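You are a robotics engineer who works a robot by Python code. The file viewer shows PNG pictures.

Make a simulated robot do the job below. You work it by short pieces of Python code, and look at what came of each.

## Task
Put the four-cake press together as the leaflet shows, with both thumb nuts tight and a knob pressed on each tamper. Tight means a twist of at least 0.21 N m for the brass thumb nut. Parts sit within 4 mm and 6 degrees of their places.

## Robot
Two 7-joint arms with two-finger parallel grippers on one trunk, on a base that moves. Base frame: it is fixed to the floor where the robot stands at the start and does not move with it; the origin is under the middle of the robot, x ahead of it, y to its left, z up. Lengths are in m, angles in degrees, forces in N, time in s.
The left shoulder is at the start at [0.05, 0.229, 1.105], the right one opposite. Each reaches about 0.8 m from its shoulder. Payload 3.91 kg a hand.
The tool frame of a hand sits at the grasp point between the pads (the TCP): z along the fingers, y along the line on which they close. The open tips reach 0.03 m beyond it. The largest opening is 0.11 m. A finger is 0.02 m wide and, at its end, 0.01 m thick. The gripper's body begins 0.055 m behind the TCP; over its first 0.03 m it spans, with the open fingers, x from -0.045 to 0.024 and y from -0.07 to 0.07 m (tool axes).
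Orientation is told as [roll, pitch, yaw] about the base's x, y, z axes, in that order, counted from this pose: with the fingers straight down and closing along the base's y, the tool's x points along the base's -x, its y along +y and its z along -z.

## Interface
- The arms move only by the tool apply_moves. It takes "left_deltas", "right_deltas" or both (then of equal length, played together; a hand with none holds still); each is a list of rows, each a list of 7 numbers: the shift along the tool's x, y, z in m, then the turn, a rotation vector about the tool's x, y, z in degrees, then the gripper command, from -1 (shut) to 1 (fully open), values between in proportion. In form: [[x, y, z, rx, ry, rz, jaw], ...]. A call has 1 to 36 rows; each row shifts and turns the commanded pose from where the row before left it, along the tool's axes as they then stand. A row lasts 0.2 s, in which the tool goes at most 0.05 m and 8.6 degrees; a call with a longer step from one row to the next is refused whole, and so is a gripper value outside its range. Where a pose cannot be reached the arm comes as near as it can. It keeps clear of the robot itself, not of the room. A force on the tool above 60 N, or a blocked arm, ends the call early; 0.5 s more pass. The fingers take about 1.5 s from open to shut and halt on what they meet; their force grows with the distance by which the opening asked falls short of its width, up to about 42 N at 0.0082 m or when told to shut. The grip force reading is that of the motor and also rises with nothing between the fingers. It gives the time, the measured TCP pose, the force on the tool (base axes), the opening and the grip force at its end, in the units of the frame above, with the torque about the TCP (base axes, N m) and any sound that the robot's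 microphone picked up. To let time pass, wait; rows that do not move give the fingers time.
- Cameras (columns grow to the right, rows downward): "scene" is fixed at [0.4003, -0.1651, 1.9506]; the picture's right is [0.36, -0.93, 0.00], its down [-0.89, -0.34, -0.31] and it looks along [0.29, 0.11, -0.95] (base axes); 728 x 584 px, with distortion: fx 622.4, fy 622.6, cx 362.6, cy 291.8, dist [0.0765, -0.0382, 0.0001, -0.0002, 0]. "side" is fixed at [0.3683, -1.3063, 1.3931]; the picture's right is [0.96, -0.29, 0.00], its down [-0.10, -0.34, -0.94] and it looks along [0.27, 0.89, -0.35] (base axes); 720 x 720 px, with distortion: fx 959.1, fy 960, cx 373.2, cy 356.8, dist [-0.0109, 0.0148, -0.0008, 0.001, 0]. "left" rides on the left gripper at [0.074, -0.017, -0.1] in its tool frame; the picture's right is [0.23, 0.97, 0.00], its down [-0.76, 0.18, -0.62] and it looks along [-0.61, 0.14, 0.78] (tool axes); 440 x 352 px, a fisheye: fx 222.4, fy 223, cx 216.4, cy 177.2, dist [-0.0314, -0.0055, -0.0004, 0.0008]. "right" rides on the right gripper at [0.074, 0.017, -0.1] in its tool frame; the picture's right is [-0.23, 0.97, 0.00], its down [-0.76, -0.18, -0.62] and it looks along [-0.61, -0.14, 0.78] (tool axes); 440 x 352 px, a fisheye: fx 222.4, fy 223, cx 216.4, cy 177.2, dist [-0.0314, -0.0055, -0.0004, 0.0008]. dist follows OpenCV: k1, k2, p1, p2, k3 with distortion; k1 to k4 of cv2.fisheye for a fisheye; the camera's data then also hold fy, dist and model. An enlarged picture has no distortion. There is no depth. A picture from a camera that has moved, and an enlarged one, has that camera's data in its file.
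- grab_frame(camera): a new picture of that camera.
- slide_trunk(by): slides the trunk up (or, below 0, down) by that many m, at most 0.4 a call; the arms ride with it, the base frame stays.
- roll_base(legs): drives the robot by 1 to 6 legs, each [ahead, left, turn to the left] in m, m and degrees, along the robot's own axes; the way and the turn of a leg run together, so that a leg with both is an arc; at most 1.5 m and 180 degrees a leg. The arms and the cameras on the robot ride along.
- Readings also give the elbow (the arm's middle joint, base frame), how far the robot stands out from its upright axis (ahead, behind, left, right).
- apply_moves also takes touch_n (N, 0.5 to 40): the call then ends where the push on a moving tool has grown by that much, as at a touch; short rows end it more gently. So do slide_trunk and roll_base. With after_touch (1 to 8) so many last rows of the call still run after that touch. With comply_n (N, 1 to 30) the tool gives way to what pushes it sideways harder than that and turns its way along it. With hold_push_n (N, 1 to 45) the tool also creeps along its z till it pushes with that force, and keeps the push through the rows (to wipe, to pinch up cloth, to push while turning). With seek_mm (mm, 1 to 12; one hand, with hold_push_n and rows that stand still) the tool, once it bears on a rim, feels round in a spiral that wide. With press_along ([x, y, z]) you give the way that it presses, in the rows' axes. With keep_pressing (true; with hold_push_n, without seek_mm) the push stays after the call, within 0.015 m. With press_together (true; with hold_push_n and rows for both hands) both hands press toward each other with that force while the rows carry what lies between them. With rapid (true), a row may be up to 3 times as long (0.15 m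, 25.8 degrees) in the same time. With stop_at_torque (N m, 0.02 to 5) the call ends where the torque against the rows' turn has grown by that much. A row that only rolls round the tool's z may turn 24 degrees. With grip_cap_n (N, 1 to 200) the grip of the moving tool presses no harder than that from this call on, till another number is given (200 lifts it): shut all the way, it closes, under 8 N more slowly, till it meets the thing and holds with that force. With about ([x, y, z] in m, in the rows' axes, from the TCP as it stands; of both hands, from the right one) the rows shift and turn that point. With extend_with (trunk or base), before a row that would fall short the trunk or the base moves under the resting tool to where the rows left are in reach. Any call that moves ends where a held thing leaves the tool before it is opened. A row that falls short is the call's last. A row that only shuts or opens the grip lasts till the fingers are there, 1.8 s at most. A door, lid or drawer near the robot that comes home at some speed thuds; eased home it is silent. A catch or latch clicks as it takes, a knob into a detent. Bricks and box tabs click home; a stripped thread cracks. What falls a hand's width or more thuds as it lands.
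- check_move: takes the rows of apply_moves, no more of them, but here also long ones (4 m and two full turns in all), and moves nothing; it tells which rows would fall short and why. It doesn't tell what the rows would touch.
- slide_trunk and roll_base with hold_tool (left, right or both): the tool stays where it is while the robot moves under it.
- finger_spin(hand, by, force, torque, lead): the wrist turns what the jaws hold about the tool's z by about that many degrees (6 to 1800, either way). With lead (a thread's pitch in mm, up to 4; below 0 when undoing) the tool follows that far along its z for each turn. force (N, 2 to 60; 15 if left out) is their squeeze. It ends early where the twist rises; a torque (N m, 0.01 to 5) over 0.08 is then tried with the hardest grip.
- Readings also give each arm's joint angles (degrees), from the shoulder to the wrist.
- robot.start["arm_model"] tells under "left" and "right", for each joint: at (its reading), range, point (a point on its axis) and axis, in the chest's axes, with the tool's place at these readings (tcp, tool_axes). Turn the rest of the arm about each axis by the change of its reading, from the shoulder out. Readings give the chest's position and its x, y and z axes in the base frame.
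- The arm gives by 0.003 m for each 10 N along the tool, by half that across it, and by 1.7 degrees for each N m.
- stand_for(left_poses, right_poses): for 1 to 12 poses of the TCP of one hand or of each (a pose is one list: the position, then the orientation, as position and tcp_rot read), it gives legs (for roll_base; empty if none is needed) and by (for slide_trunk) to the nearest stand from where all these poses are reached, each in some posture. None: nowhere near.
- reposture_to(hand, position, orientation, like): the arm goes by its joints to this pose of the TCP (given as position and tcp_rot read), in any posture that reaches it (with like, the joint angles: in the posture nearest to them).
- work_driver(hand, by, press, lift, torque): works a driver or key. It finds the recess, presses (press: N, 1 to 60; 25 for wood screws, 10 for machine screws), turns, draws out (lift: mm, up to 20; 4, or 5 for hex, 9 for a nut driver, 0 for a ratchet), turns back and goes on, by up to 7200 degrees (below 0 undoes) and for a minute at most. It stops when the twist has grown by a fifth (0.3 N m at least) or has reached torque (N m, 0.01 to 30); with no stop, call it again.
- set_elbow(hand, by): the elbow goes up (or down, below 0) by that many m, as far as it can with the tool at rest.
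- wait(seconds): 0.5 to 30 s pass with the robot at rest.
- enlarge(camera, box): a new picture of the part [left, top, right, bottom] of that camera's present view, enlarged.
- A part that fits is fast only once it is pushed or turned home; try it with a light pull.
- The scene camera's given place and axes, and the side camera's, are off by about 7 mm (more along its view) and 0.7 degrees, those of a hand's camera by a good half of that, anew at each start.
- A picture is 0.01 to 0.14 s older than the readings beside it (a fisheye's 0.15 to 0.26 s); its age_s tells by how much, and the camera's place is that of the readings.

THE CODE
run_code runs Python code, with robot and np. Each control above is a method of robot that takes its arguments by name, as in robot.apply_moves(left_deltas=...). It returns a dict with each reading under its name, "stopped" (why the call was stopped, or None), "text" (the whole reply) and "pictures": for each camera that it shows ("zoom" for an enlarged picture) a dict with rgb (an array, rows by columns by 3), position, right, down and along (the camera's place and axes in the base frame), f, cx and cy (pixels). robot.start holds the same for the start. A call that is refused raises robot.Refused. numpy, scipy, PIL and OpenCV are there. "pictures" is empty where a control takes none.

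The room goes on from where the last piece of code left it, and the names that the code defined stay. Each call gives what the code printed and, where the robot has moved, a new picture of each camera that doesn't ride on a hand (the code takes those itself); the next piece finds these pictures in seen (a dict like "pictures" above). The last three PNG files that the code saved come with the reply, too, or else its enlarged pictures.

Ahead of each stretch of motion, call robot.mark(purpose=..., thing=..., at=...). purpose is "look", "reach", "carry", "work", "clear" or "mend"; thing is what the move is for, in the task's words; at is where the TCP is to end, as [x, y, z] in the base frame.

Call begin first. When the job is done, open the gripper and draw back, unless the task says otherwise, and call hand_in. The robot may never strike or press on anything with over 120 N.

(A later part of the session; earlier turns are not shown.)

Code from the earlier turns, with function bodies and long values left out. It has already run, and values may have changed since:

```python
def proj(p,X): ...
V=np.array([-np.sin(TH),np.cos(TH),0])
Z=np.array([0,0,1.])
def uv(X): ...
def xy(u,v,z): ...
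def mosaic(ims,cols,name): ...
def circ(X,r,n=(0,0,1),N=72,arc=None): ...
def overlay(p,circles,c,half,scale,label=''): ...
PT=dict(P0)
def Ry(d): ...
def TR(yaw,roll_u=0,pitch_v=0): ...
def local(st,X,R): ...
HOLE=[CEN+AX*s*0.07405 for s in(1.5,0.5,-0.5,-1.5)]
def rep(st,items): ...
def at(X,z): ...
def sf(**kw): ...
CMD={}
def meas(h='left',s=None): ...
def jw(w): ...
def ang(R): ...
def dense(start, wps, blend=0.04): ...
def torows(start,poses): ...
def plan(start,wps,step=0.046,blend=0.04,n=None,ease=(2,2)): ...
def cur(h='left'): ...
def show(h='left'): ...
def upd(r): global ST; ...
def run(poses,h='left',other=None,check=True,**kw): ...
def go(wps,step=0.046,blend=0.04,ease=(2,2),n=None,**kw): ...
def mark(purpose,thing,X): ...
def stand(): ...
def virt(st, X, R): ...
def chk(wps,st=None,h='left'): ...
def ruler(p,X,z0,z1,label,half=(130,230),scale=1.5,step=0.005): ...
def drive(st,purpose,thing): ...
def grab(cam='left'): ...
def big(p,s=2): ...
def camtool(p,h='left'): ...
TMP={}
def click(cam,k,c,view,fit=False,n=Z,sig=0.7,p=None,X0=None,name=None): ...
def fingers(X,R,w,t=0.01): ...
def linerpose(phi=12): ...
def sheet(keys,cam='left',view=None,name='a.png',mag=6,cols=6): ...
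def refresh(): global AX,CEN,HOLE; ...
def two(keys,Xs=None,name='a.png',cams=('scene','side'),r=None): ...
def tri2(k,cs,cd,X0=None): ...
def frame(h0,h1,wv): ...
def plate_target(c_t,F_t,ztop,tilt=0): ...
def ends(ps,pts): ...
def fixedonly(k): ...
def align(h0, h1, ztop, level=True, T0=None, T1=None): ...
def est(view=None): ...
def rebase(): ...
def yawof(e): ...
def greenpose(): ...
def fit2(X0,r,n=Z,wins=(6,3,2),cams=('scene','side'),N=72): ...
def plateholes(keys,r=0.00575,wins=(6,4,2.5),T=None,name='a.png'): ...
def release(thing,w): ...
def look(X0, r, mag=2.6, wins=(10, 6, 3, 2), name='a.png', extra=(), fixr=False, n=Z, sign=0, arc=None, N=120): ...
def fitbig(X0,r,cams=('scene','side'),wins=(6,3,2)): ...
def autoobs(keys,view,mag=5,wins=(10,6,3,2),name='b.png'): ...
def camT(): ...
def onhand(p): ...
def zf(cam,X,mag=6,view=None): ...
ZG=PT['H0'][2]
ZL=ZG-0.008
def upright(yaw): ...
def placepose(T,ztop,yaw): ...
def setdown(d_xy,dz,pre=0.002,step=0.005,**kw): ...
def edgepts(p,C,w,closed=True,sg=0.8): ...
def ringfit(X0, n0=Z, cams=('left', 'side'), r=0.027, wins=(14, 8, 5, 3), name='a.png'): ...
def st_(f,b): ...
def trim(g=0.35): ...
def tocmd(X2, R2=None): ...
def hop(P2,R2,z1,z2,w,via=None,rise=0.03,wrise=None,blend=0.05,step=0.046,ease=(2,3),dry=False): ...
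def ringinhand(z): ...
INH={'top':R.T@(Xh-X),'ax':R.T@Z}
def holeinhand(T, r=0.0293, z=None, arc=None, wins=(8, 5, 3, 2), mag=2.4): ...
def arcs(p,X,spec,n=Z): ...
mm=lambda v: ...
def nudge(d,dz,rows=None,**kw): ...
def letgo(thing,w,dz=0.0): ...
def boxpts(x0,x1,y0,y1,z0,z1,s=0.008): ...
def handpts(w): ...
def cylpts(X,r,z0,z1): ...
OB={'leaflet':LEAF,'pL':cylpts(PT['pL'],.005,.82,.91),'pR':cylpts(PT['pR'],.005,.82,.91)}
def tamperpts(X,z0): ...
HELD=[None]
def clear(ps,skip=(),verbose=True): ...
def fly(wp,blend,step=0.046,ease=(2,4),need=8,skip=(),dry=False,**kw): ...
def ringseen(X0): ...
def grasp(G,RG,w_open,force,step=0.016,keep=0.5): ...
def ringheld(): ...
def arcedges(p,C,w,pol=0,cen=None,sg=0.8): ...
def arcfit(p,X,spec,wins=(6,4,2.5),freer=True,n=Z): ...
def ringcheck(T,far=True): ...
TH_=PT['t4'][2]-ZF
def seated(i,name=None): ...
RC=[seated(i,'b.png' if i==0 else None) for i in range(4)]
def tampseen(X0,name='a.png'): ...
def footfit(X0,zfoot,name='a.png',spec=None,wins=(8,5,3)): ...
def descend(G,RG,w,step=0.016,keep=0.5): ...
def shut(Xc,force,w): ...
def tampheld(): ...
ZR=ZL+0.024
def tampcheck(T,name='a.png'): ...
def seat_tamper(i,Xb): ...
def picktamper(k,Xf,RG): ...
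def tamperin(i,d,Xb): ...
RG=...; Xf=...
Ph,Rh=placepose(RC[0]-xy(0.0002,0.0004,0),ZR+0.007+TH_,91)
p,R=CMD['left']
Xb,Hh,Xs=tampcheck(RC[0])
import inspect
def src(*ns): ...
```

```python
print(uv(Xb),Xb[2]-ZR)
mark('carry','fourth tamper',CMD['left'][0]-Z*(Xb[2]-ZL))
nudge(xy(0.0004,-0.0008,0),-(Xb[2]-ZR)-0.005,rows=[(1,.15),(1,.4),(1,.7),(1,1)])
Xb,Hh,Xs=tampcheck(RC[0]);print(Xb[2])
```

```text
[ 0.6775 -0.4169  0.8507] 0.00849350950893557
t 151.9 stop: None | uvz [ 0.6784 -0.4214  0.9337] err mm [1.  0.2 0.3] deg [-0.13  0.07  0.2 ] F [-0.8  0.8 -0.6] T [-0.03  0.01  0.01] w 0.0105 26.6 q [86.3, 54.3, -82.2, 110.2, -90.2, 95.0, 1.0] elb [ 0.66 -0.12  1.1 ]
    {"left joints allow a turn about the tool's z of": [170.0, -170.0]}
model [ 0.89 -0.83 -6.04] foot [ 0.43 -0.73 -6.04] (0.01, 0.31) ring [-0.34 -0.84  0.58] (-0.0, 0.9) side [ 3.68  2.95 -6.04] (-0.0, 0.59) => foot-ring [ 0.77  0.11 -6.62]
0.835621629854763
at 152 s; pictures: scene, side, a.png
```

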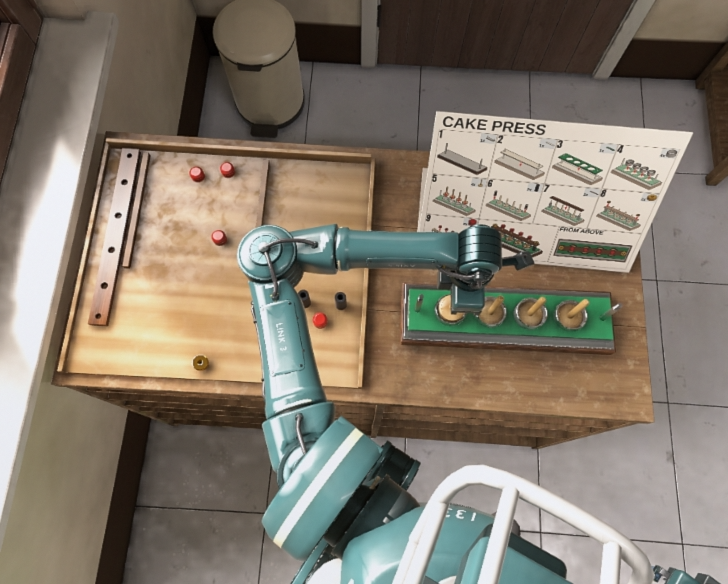

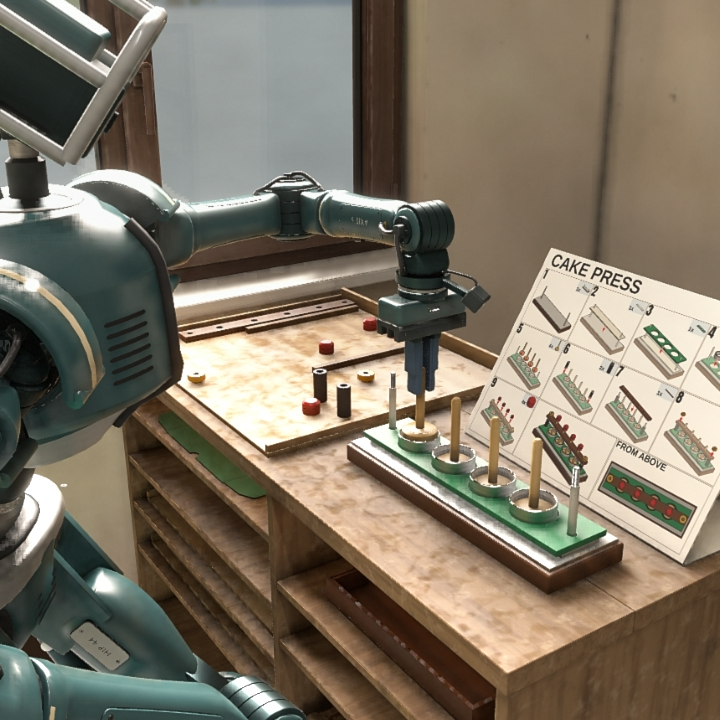

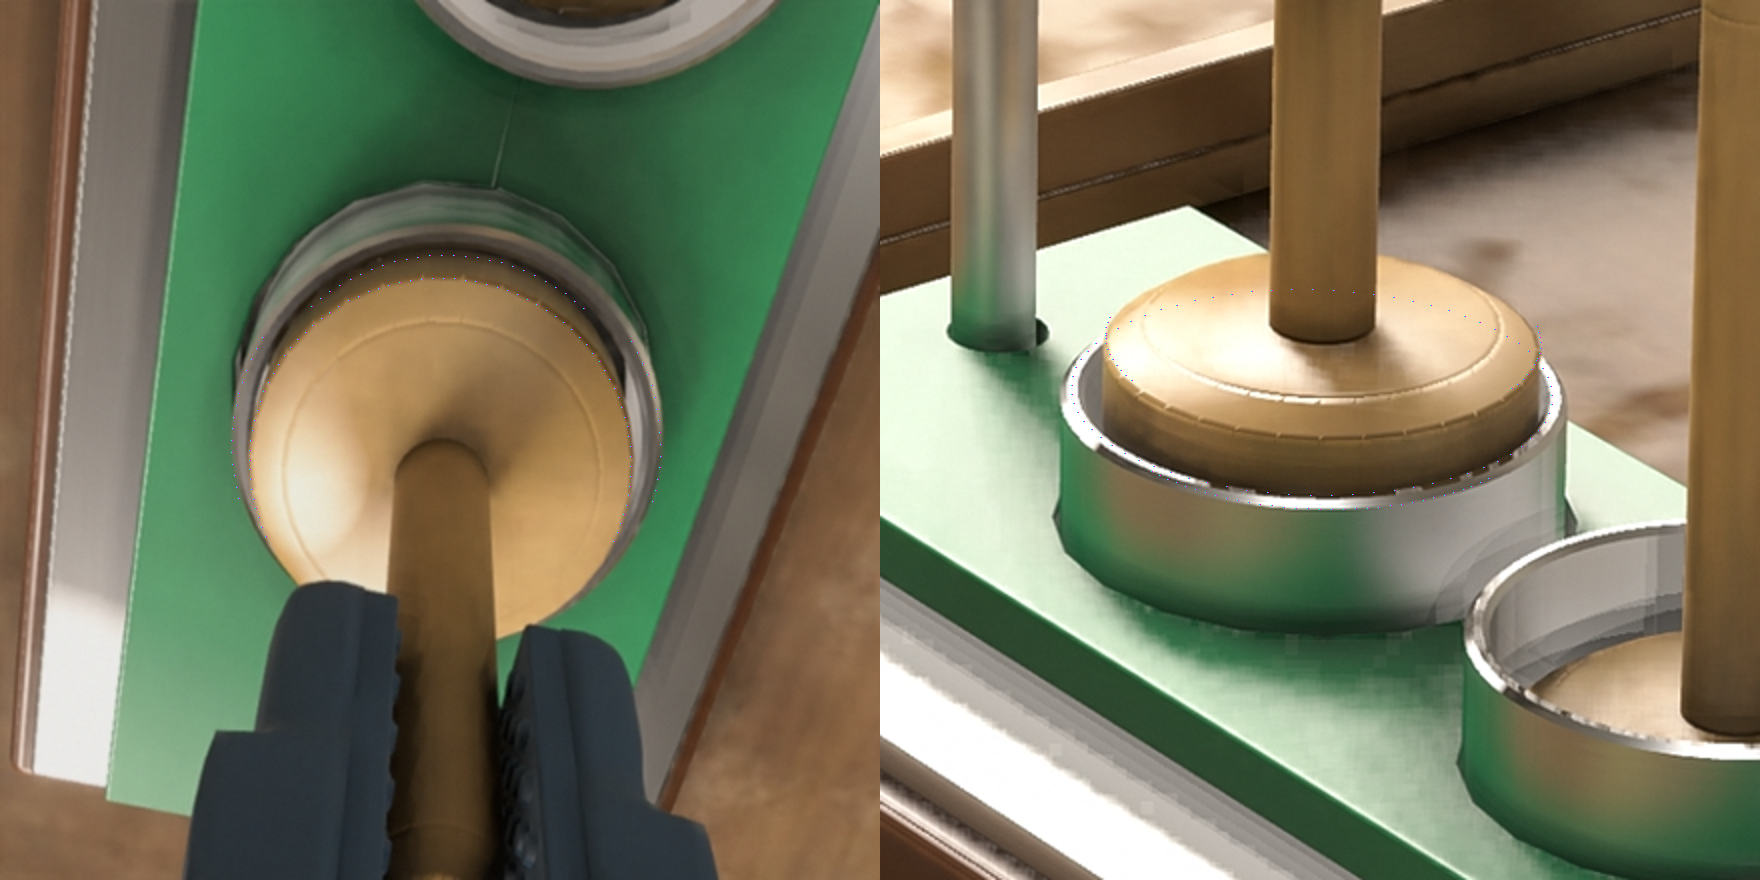

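```python
print(mm(HOLE[0]-Xb))
seat_tamper(0,Xb)
X,R=est();print(uv(X+R@INH['top']),mm(X+R@INH['top']-HOLE[0]))
two(['T1','T2','T3'],{f'T{i}':at(HOLE[i],ZL+TH_) for i in range(4)},r=0.0029)
```

```text
[-0.53  0.51 74.07]
t 153.0 stop: None | uvz [ 0.6779 -0.4219  0.9159] err mm [ 1.  -0.9  0.3] deg [-0.13  0.07  0.2 ] F [0.7 0.3 0.3] T [ 0.01 -0.02  0.  ] w 0.0105 26.2 q [84.4, 54.5, -83.1, 110.3, -92.1, 93.1, 0.8] elb [ 0.66 -0.12  1.09]
    {"left joints allow a turn about the tool's z of": [170.0, -170.0]}
[ 0.6787 -0.42    0.9205] [ 0.7  -0.6  10.77]
at 153 s; pictures: scene, side, a.png
```

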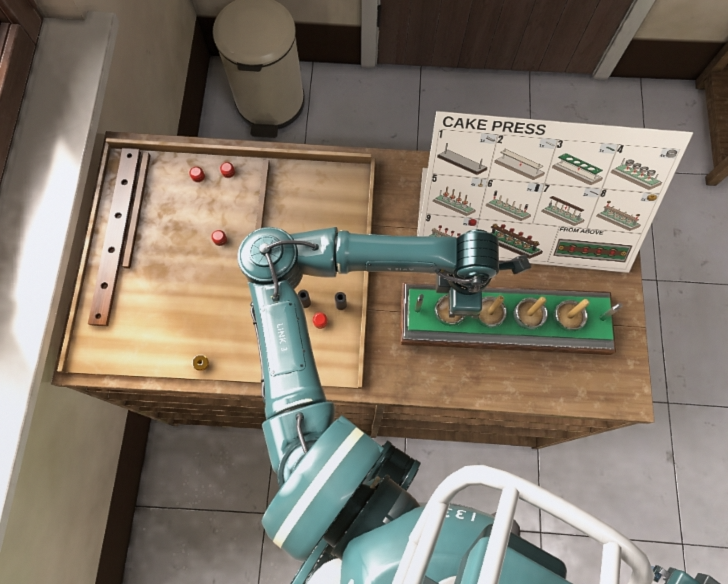

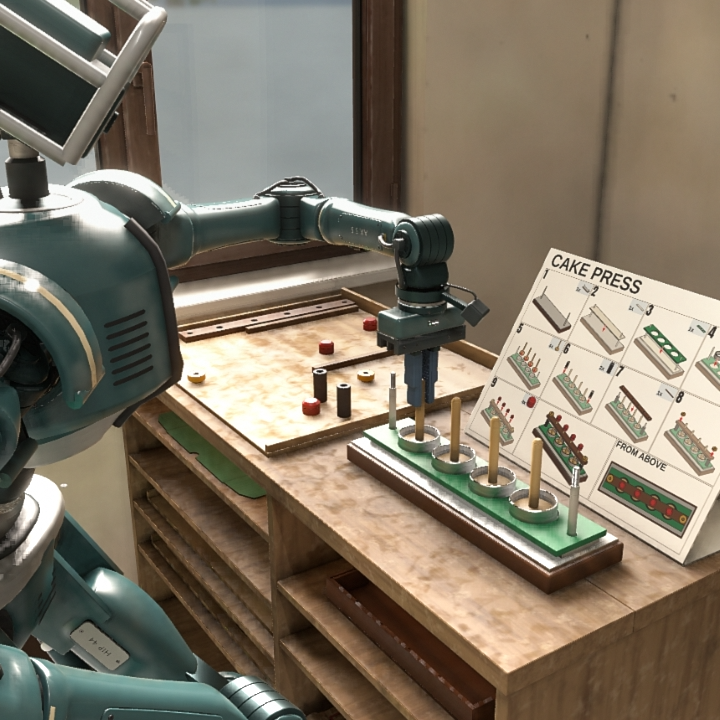

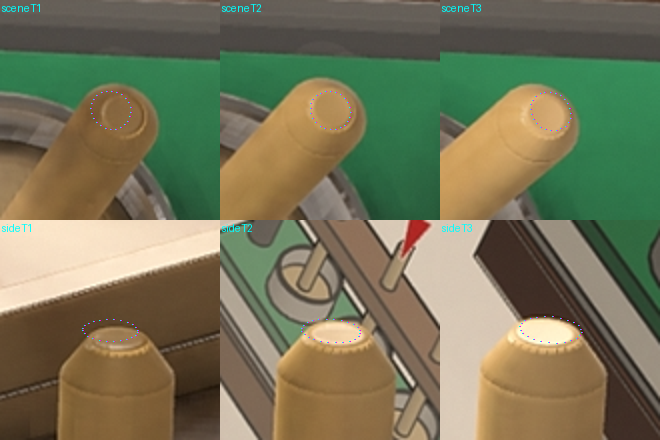

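```python
letgo('fourth tamper',0.028); HELD[0]=None; OB['T0']=tamperpts(HOLE[0],ZL)
S=PT['s2'];RG=TR(100);G=S+Z*0.008
print(chk([(G+Z*0.035,RG),(G,RG)]))
p,R=CMD['left']
mark('reach','first black spacer',G)
wp=[(at(p,0.978),R,jw(0.032)),(at(S,0.975)-V*0.05,TR(98),jw(0.042)),(G+Z*0.045,RG,jw(0.042)),(G+Z*0.032,RG,jw(0.042))]
r=fly(wp,0.035,need=4)
if r:
    X0=look(S,0.0105,mag=5,wins=(8,5,3,2),extra=[circ(S,0.0057)])
```

```text
t 153.5 stop: None | uvz [ 0.6778 -0.422   0.9158] err mm [ 0.9 -1.   0.2] deg [-0.03  0.07  0.2 ] F [-0.7 -0.4  0.3] T [ 0.01 -0.02  0.  ] w 0.0276 0.0 q [84.4, 54.4, -83.1, 110.3, -92.1, 93.1, 0.9] elb [ 0.66 -0.12  1.09]
    {'left_mean force': [0.08, -0.01, 0.28], 'right_mean force': [-0.17, 0.01, 0.17], "left joints allow a turn about the tool's z of": [170.0, -170.0]}
every row is in reach
clearance mm {'T0': 8, 's2': 15, 'pL': 37, 'k1': 44, 'R0': 48}
t 156.1 stop: None | uvz [ 0.6904 -0.2125  0.8786] err mm [1.2 0.1 0.4] deg [-0.18 -0.13  0.  ] F [ 1.1 -0.3  0.1] T [ 0.   -0.02  0.02] w 0.0414 0.1 q [77.5, 93.0, -84.9, 121.8, -93.3, 83.3, -16.9] elb [0.53 0.05 1.1 ]
    {"left joints allow a turn about the tool's z of": [150.0, -180.0]}
look: off mm [ 0.65 -1.27  0.  ] dia 21.39 fit 0.47
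at 156 s; pictures: scene, side, a.png
```

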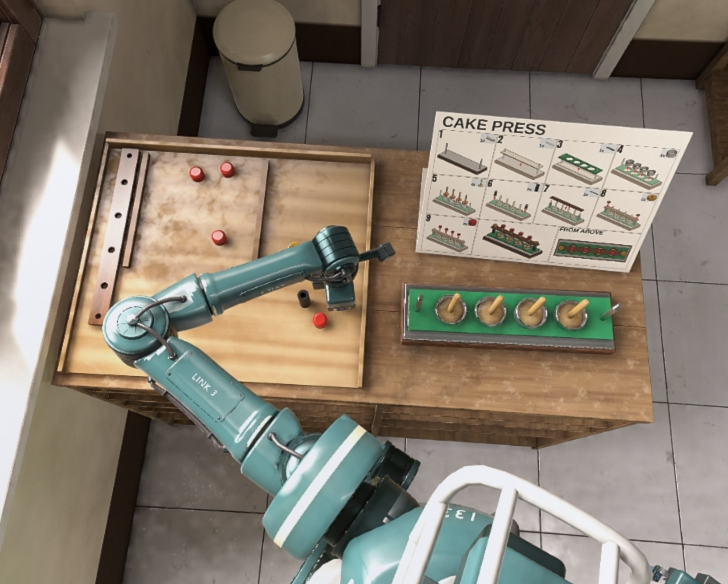

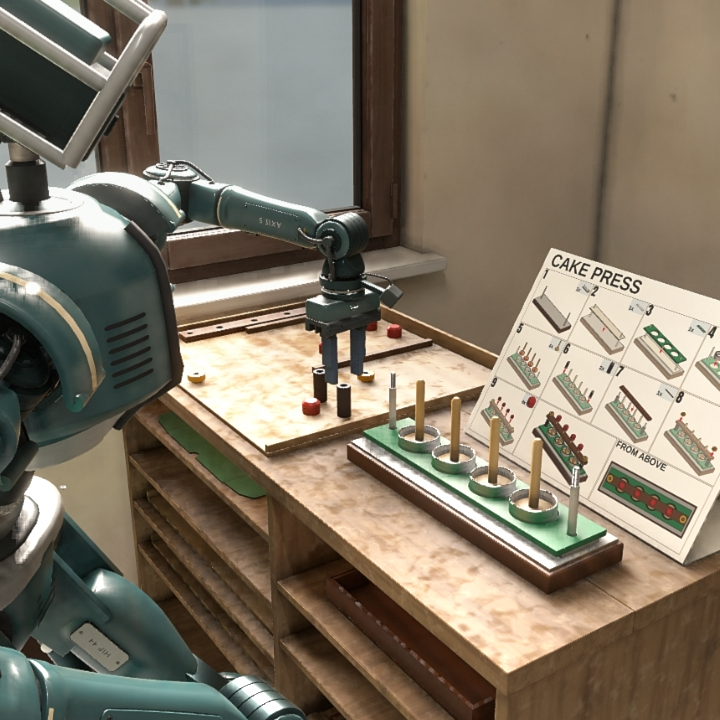

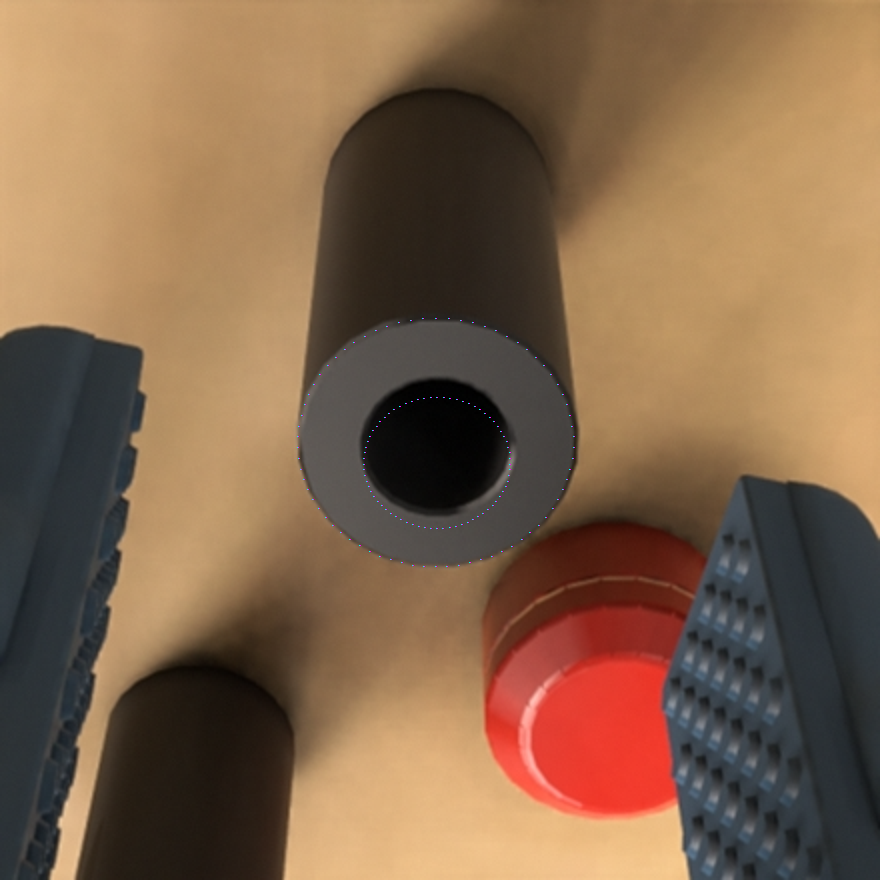

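```python
two(['T0','T1','T2','T3','pL','pR'],{**{f'T{i}':at(HOLE[i],ZL+TH_) for i in range(4)},'pL':PT['pL'],'pR':PT['pR']},r=0.0029,name='b.png')
Sx=at((X0+S)/2,S[2]);G=Sx+Z*0.008
descend(G,RG,0.032)
X1=look(Sx,0.0105,mag=5,wins=(8,5,3,2),name=None)
shut(X1,30,0.024)
X2=look(X1,0.0105,mag=5,wins=(8,5,3,2),extra=[circ(X1,0.0057)])
X,R=est();INH['top']=R.T@(X2-X);INH['ax']=R.T@Z;print(INH['top'],INH['ax'])
```

```text
t 157.4 stop: None | uvz [ 0.6878 -0.2115  0.8463] err mm [-1.3  1.6  0.4] deg [-0.15 -0.16 -0.02] F [-0.7  0.2  0.4] T [ 0.03 -0.02 -0.03] w 0.0321 0.0 q [73.7, 92.1, -87.7, 121.1, -96.8, 77.8, -15.9] elb [0.54 0.04 1.1 ]
    {"left joints allow a turn about the tool's z of": [150.0, -180.0]}
look: off mm [-0.53  2.13  0.  ] dia 21.25 fit 0.29
t 158.8 stop: None | uvz [ 0.6895 -0.2123  0.8463] err mm [-0.7  0.7  0.4] deg [-0.15 -0.16 -0.02] F [0.1 0.5 0.7] T [-0.02  0.04 -0.01] w 0.0208 24.9 q [73.8, 92.0, -87.6, 120.9, -96.7, 77.8, -16.1] elb [0.54 0.04 1.1 ]
    {"left joints allow a turn about the tool's z of": [150.0, -180.0]}
look: off mm [ 1.06 -1.49  0.  ] dia 21.43 fit 0.3
[-0.0002 -0.0006  0.0081] [ 0.0014 -0.0006 -1.    ]
at 159 s; pictures: scene, side, b.png, a.png
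```

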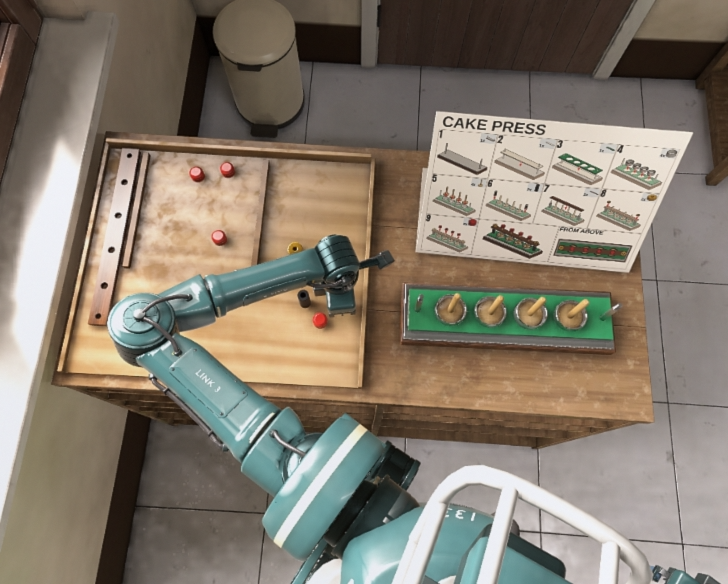

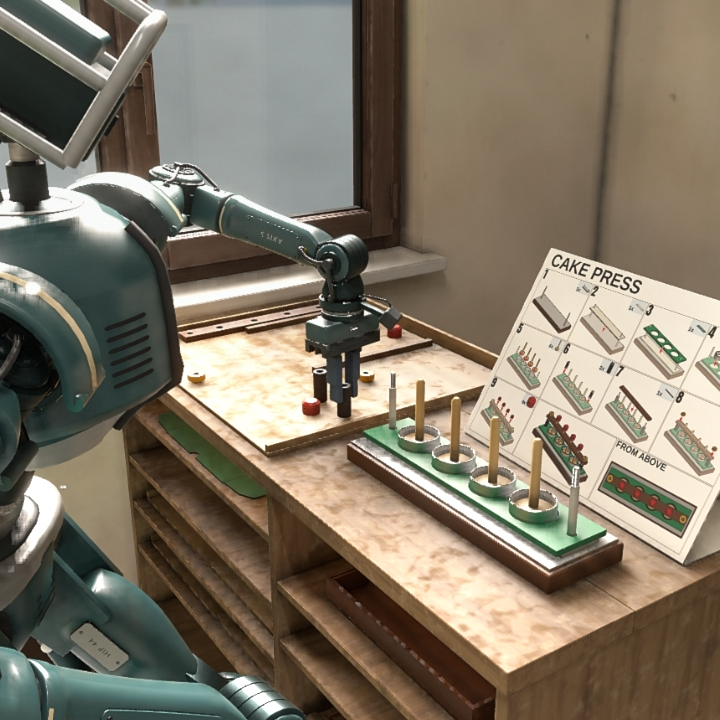

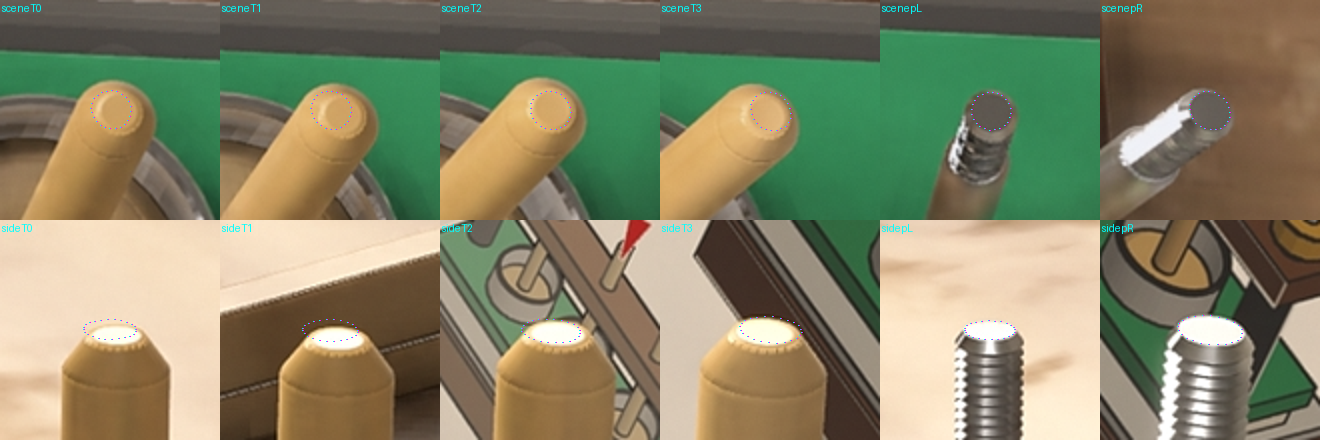

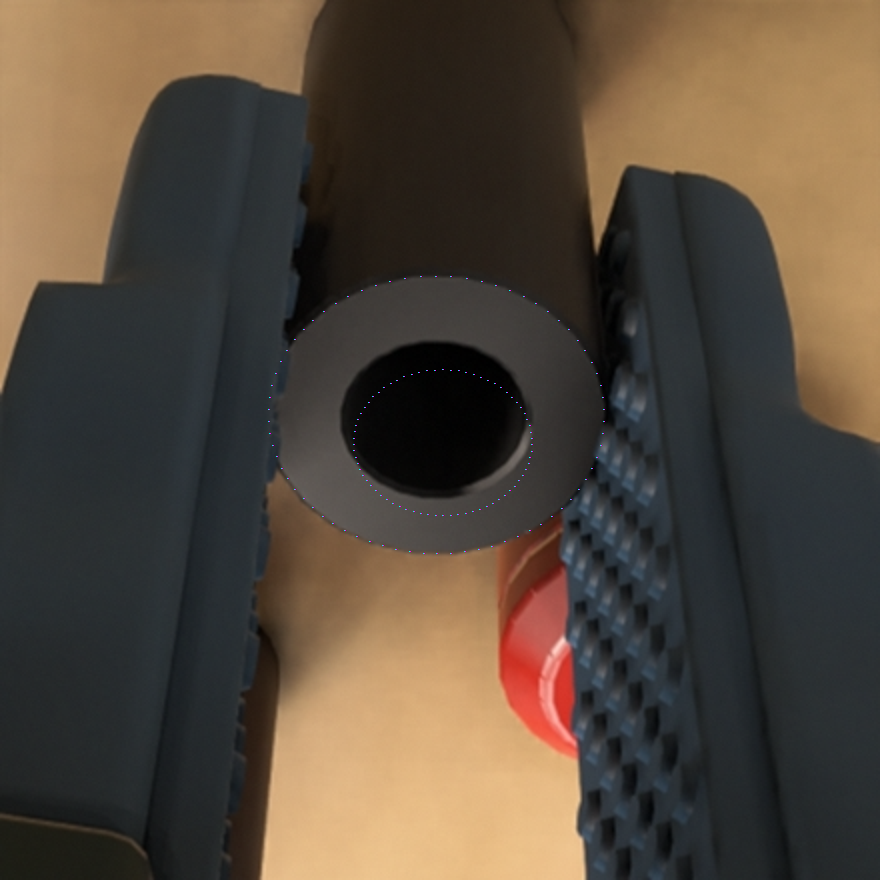

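```python
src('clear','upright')
SH=0.050
def heldcyl(r,h):
    X,R=est();top=X+R@INH['top'];return (cylpts(top,r,top[2]-h,top[2])-X)@R
OB.pop('s2',None);HELD[0]=heldcyl(0.0105,SH)
T=PT['pR'];P,RP=placepose(T,T[2]+SH+0.006,91)
p,R=CMD['left']
mark('carry','first black spacer',placepose(T,ZG+SH,91)[0])
wp=[(at(p,0.93),R,-1),(at(p,1.0)-V*0.08,TR(97),-1),(at(P,0.998),RP,-1),(P,RP,-1)]
r=fly(wp,0.03,need=4,dry=True)
```

```text
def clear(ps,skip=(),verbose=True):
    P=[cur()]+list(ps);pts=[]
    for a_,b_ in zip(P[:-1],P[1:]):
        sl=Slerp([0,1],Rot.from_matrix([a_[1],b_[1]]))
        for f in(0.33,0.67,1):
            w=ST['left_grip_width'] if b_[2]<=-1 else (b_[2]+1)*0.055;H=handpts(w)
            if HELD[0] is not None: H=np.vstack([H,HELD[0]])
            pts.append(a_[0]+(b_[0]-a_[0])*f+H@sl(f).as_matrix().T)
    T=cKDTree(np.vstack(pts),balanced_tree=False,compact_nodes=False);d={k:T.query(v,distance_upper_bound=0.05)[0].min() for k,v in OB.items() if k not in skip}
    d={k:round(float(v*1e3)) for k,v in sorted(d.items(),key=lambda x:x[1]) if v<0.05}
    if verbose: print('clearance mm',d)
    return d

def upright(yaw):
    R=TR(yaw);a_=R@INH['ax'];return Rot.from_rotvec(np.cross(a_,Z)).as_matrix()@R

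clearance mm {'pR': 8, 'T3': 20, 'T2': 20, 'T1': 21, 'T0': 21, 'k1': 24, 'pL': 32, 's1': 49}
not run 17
at 159 s; pictures: none, as the robot has not moved
```

```python
r=fly(wp,0.03,need=4)
def spacercheck(T,name='a.png'):
    X,R=est();top=X+R@INH['top'];ax=R@INH['ax'];bot=top-ax*SH;ims=[]
    print('model bottom',mm(bot-T))
    out={}
    for cam,mag in(('left',6),('side',6),('scene',6)):
        p=zf(cam,at(T,min(bot[2],T[2])),mag)
        try:
            Xb,C,e=arcfit(p,bot,[(0.0105,0,-80,80)],wins=(6,4,2.5),freer=False);out[cam]=Xb;print(cam,mm(Xb-T),e)
        except Exception as ex: C=[];print(cam,ex)
        TMP[cam]=p
        c=proj(p,at(T,min(bot[2],T[2])))[0]
        ims.append(overlay(p,C+[circ(T,0.0029),circ(at(T,0.886),0.005),circ(at(T,ZG),0.005)],c,220 if cam=='left' else 110,1.5 if cam=='left' else 3,cam))
    mosaic(ims,3,name);return out
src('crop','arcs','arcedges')
o=spacercheck(T)
```

```text
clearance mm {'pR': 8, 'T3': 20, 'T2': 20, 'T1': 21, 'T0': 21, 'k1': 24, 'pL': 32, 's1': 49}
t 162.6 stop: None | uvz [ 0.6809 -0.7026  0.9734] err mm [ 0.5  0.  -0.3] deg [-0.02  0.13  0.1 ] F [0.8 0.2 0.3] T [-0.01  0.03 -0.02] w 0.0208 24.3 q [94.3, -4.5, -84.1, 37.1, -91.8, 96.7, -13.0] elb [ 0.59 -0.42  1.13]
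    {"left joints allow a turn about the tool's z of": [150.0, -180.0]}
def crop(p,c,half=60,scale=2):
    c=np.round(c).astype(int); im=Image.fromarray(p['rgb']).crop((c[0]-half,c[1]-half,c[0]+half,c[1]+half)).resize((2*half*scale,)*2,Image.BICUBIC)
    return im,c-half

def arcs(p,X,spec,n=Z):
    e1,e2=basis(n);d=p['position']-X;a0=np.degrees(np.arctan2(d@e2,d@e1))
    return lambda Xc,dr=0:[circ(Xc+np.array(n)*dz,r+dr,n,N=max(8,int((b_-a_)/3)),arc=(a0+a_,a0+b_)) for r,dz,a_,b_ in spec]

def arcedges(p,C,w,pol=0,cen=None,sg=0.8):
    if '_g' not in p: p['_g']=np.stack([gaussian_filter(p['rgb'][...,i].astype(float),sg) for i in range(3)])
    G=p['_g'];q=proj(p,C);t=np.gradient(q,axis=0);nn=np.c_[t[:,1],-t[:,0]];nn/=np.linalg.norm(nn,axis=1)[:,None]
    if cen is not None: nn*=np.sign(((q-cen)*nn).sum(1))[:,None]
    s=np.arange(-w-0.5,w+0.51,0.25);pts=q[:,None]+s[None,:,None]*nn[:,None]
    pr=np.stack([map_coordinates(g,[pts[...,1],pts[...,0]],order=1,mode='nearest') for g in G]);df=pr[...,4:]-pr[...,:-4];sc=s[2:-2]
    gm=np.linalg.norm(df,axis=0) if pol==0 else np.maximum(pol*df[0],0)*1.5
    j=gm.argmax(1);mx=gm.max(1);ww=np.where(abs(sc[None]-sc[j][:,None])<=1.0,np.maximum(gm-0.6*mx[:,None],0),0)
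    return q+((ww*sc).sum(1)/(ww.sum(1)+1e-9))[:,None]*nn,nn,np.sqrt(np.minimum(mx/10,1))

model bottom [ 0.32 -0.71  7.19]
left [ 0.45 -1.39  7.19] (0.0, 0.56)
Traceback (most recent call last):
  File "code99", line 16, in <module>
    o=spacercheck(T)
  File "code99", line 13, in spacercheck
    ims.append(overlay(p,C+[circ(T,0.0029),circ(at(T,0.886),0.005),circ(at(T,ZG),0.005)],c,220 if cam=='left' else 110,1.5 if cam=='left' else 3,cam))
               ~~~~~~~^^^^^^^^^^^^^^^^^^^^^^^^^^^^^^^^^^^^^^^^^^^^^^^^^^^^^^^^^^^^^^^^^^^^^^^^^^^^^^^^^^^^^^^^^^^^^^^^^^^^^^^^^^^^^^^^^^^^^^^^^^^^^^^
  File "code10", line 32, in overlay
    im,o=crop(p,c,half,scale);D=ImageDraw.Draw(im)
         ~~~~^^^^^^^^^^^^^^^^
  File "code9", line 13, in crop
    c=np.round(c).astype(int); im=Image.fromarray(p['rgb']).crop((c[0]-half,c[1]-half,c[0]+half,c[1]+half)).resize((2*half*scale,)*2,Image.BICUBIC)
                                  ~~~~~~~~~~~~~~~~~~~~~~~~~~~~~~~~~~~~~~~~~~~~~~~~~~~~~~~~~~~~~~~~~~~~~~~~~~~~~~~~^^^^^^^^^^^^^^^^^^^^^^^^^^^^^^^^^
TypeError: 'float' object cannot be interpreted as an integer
at 163 s; pictures: scene, side, 841_zoom.png
```

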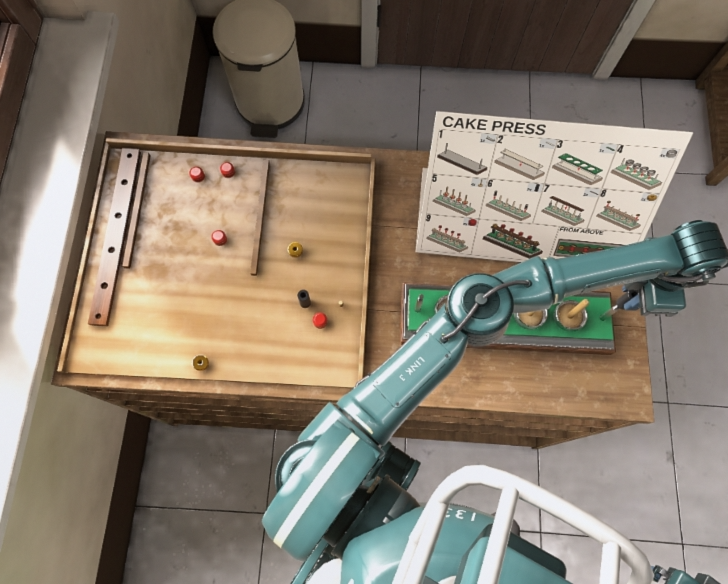

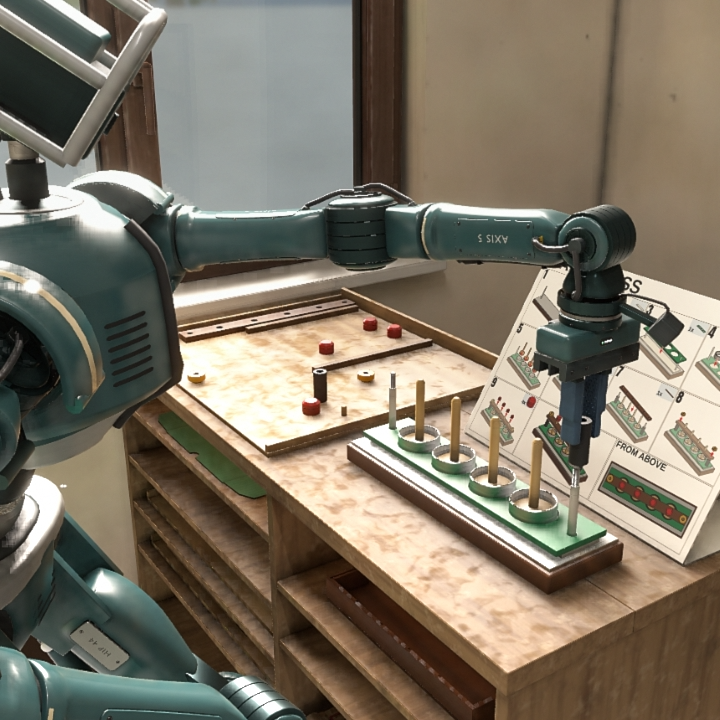

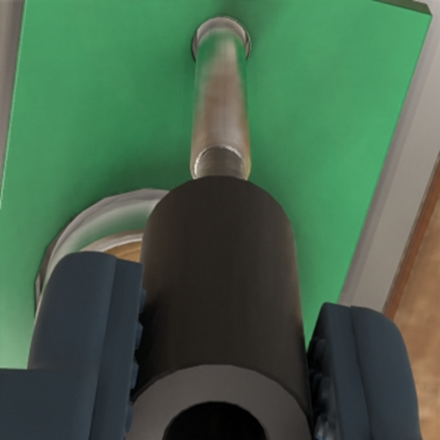

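```python
def spacercheck(T,name='a.png'):
    X,R=est();top=X+R@INH['top'];ax=R@INH['ax'];bot=top-ax*SH;ims=[]
    print('model bottom',mm(bot-T))
    out={}
    for cam,mag in(('left',6),('side',6),('scene',6)):
        p=zf(cam,at(T,min(bot[2],T[2])),mag)
        Xb,C,e=arcfit(p,bot,[(0.0105,0,-80,80)],wins=(6,4,2.5),freer=False);out[cam]=Xb;print(cam,mm(Xb-T),e)
        TMP[cam]=p
        c=proj(p,at(T,min(bot[2],T[2])))[0]
        ims.append(overlay(p,C+[circ(T,0.0029,N=16),circ(at(T,0.886),0.005,N=24),circ(at(T,ZG),0.005,N=24)],c,160 if cam=='left' else 107,2 if cam=='left' else 3,cam))
    mosaic(ims,3,name);return out
o=spacercheck(T)
```

```text
model bottom [ 0.32 -0.71  7.19]
left [ 0.42 -1.39  7.19] (0.0, 0.57)
side [ 0.75 -0.79  7.19] (0.0, 0.2)
scene [ 0.49 -0.29  7.19] (0.0, 0.38)
at 163 s; pictures: a.png
```

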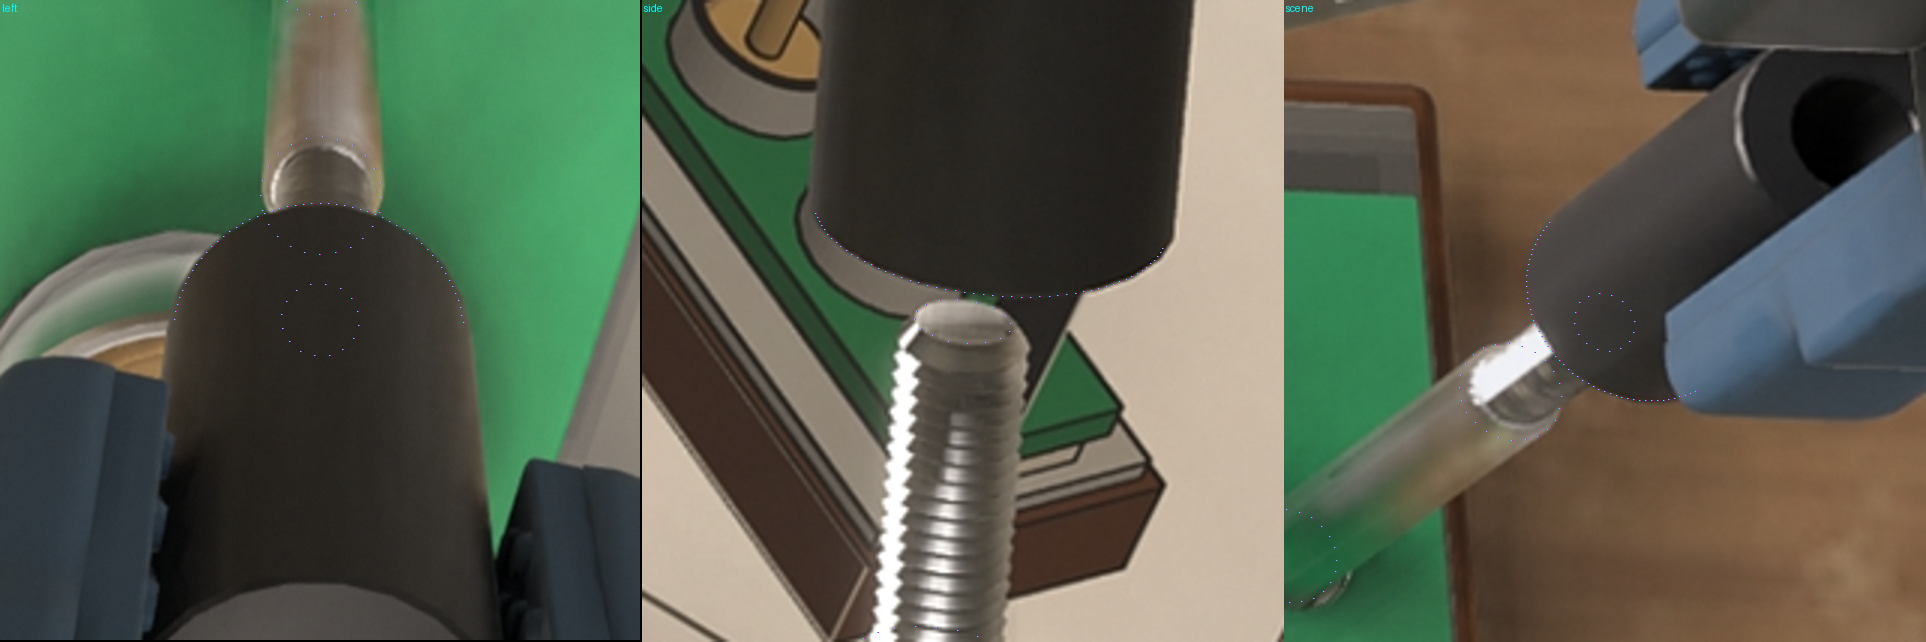

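```python
zb=o['side'][2];d=-at((o['side']+o['scene'])/2-T,0)
nudge(d*0.8,0.890-zb,rows=[(0.6,0.1),(1,0.35),(1,0.7),(1,1)])
o=spacercheck(T)
```

```text
t 163.8 stop: None | uvz [ 0.6799 -0.7027  0.9469] err mm [-0.1 -0.5  0. ] deg [0.08 0.13 0.1 ] F [-0.6 -0.   0. ] T [-0.01 -0.01  0.  ] w 0.0208 25.4 q [91.5, -3.5, -85.1, 39.3, -92.6, 94.2, -11.9] elb [ 0.59 -0.41  1.11]
    {"left joints allow a turn about the tool's z of": [160.0, -180.0]}
model bottom [ -1.01  -0.32 -21.67]
left [ -0.83  -1.01 -21.67] (0.0, 0.58)
side [ -0.24  -0.11 -21.67] (0.0, 0.19)
scene [ -0.86   0.06 -21.67] (0.0, 0.24)
at 164 s; pictures: scene, side, a.png
```

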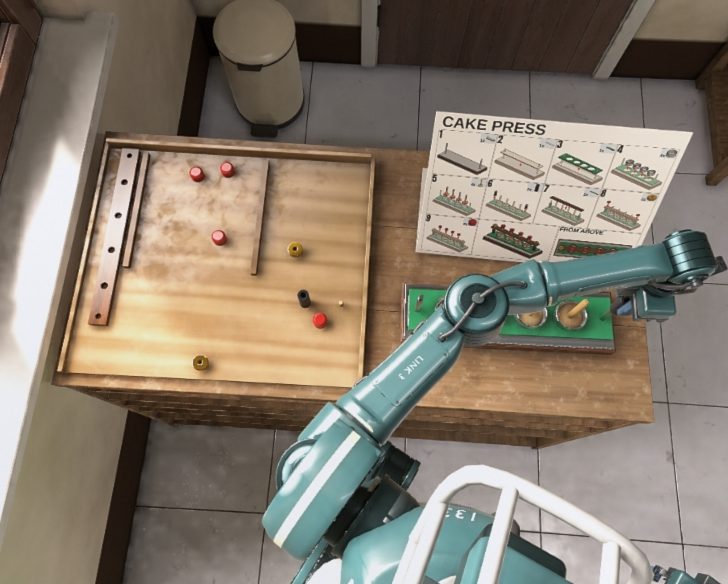

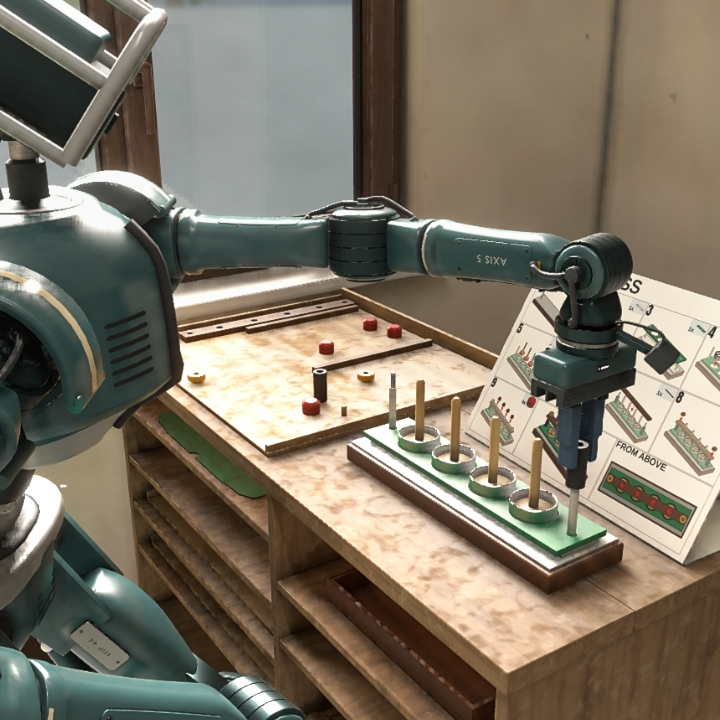

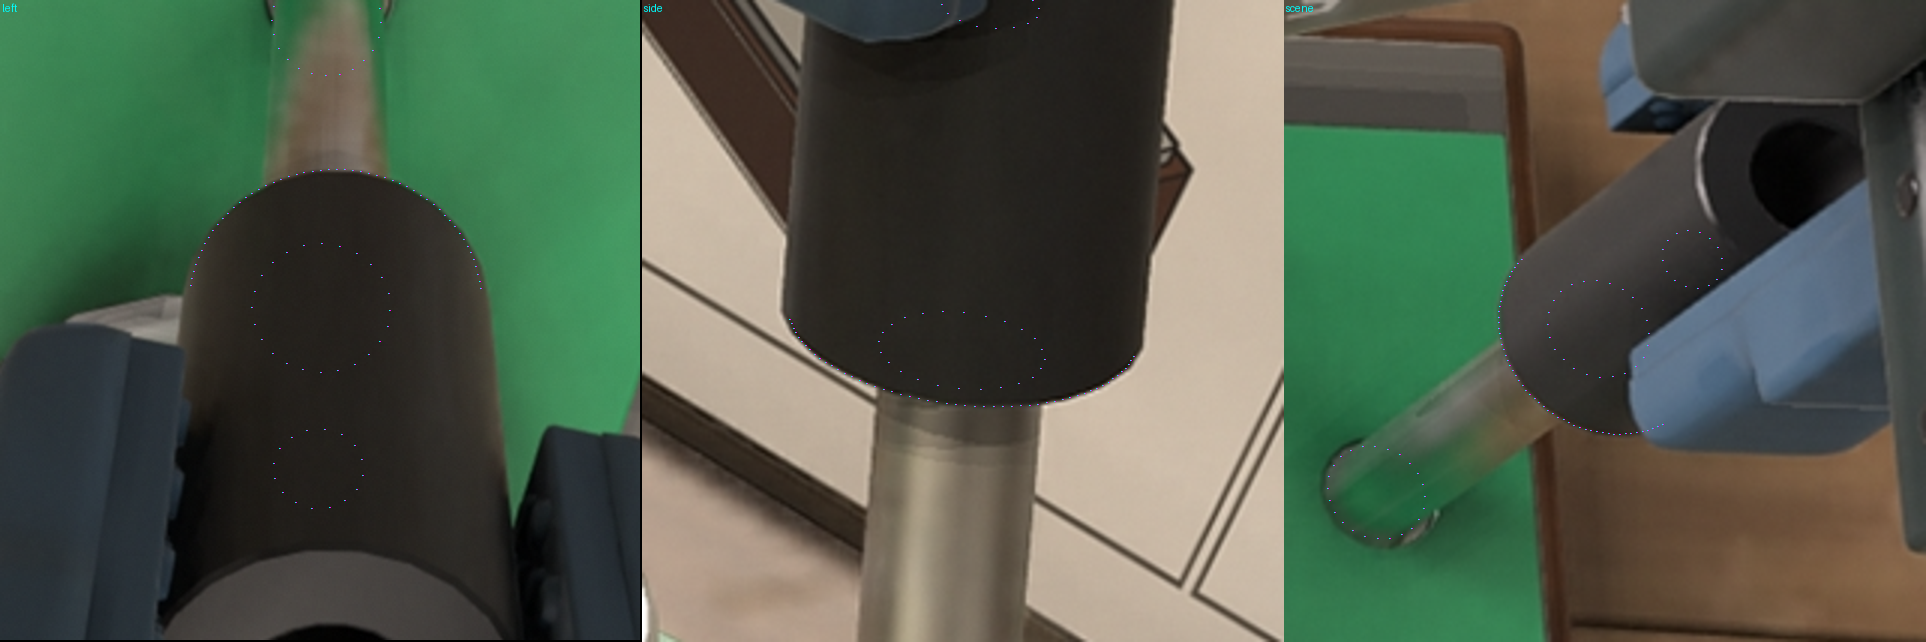

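```python
zb=o['side'][2];dz=ZG-zb-0.0012
nudge(xy(0.0005,0,0),dz,rows=[(1,0.03),(1,0.12),(1,0.35),(1,0.65),(1,0.92),(1,1)],touch_n=4)
o=spacercheck(T);print(o['side'][2])
```

```text
t 166.8 stop: None | uvz [ 0.6796 -0.702   0.8854] err mm [-0.9  0.2  1.4] deg [-0.12  0.13  0.2 ] F [-1.3 -3.2  1.3] T [-0.02  0.04 -0.01] w 0.0208 24.8 q [85.8, -3.0, -87.4, 39.9, -94.7, 88.5, -11.8] elb [ 0.59 -0.41  1.08]
    {"left joints allow a turn about the tool's z of": [160.0, -180.0]}
model bottom [ -0.11   0.34 -83.28]
left [  0.36  -0.87 -83.28] (0.0, 1.01)
side [  0.08   0.74 -83.28] (0.0, 0.23)
scene [ -0.11   1.21 -83.28] (0.0, 0.3)
0.8263400604026494
at 167 s; pictures: scene, side, a.png
```

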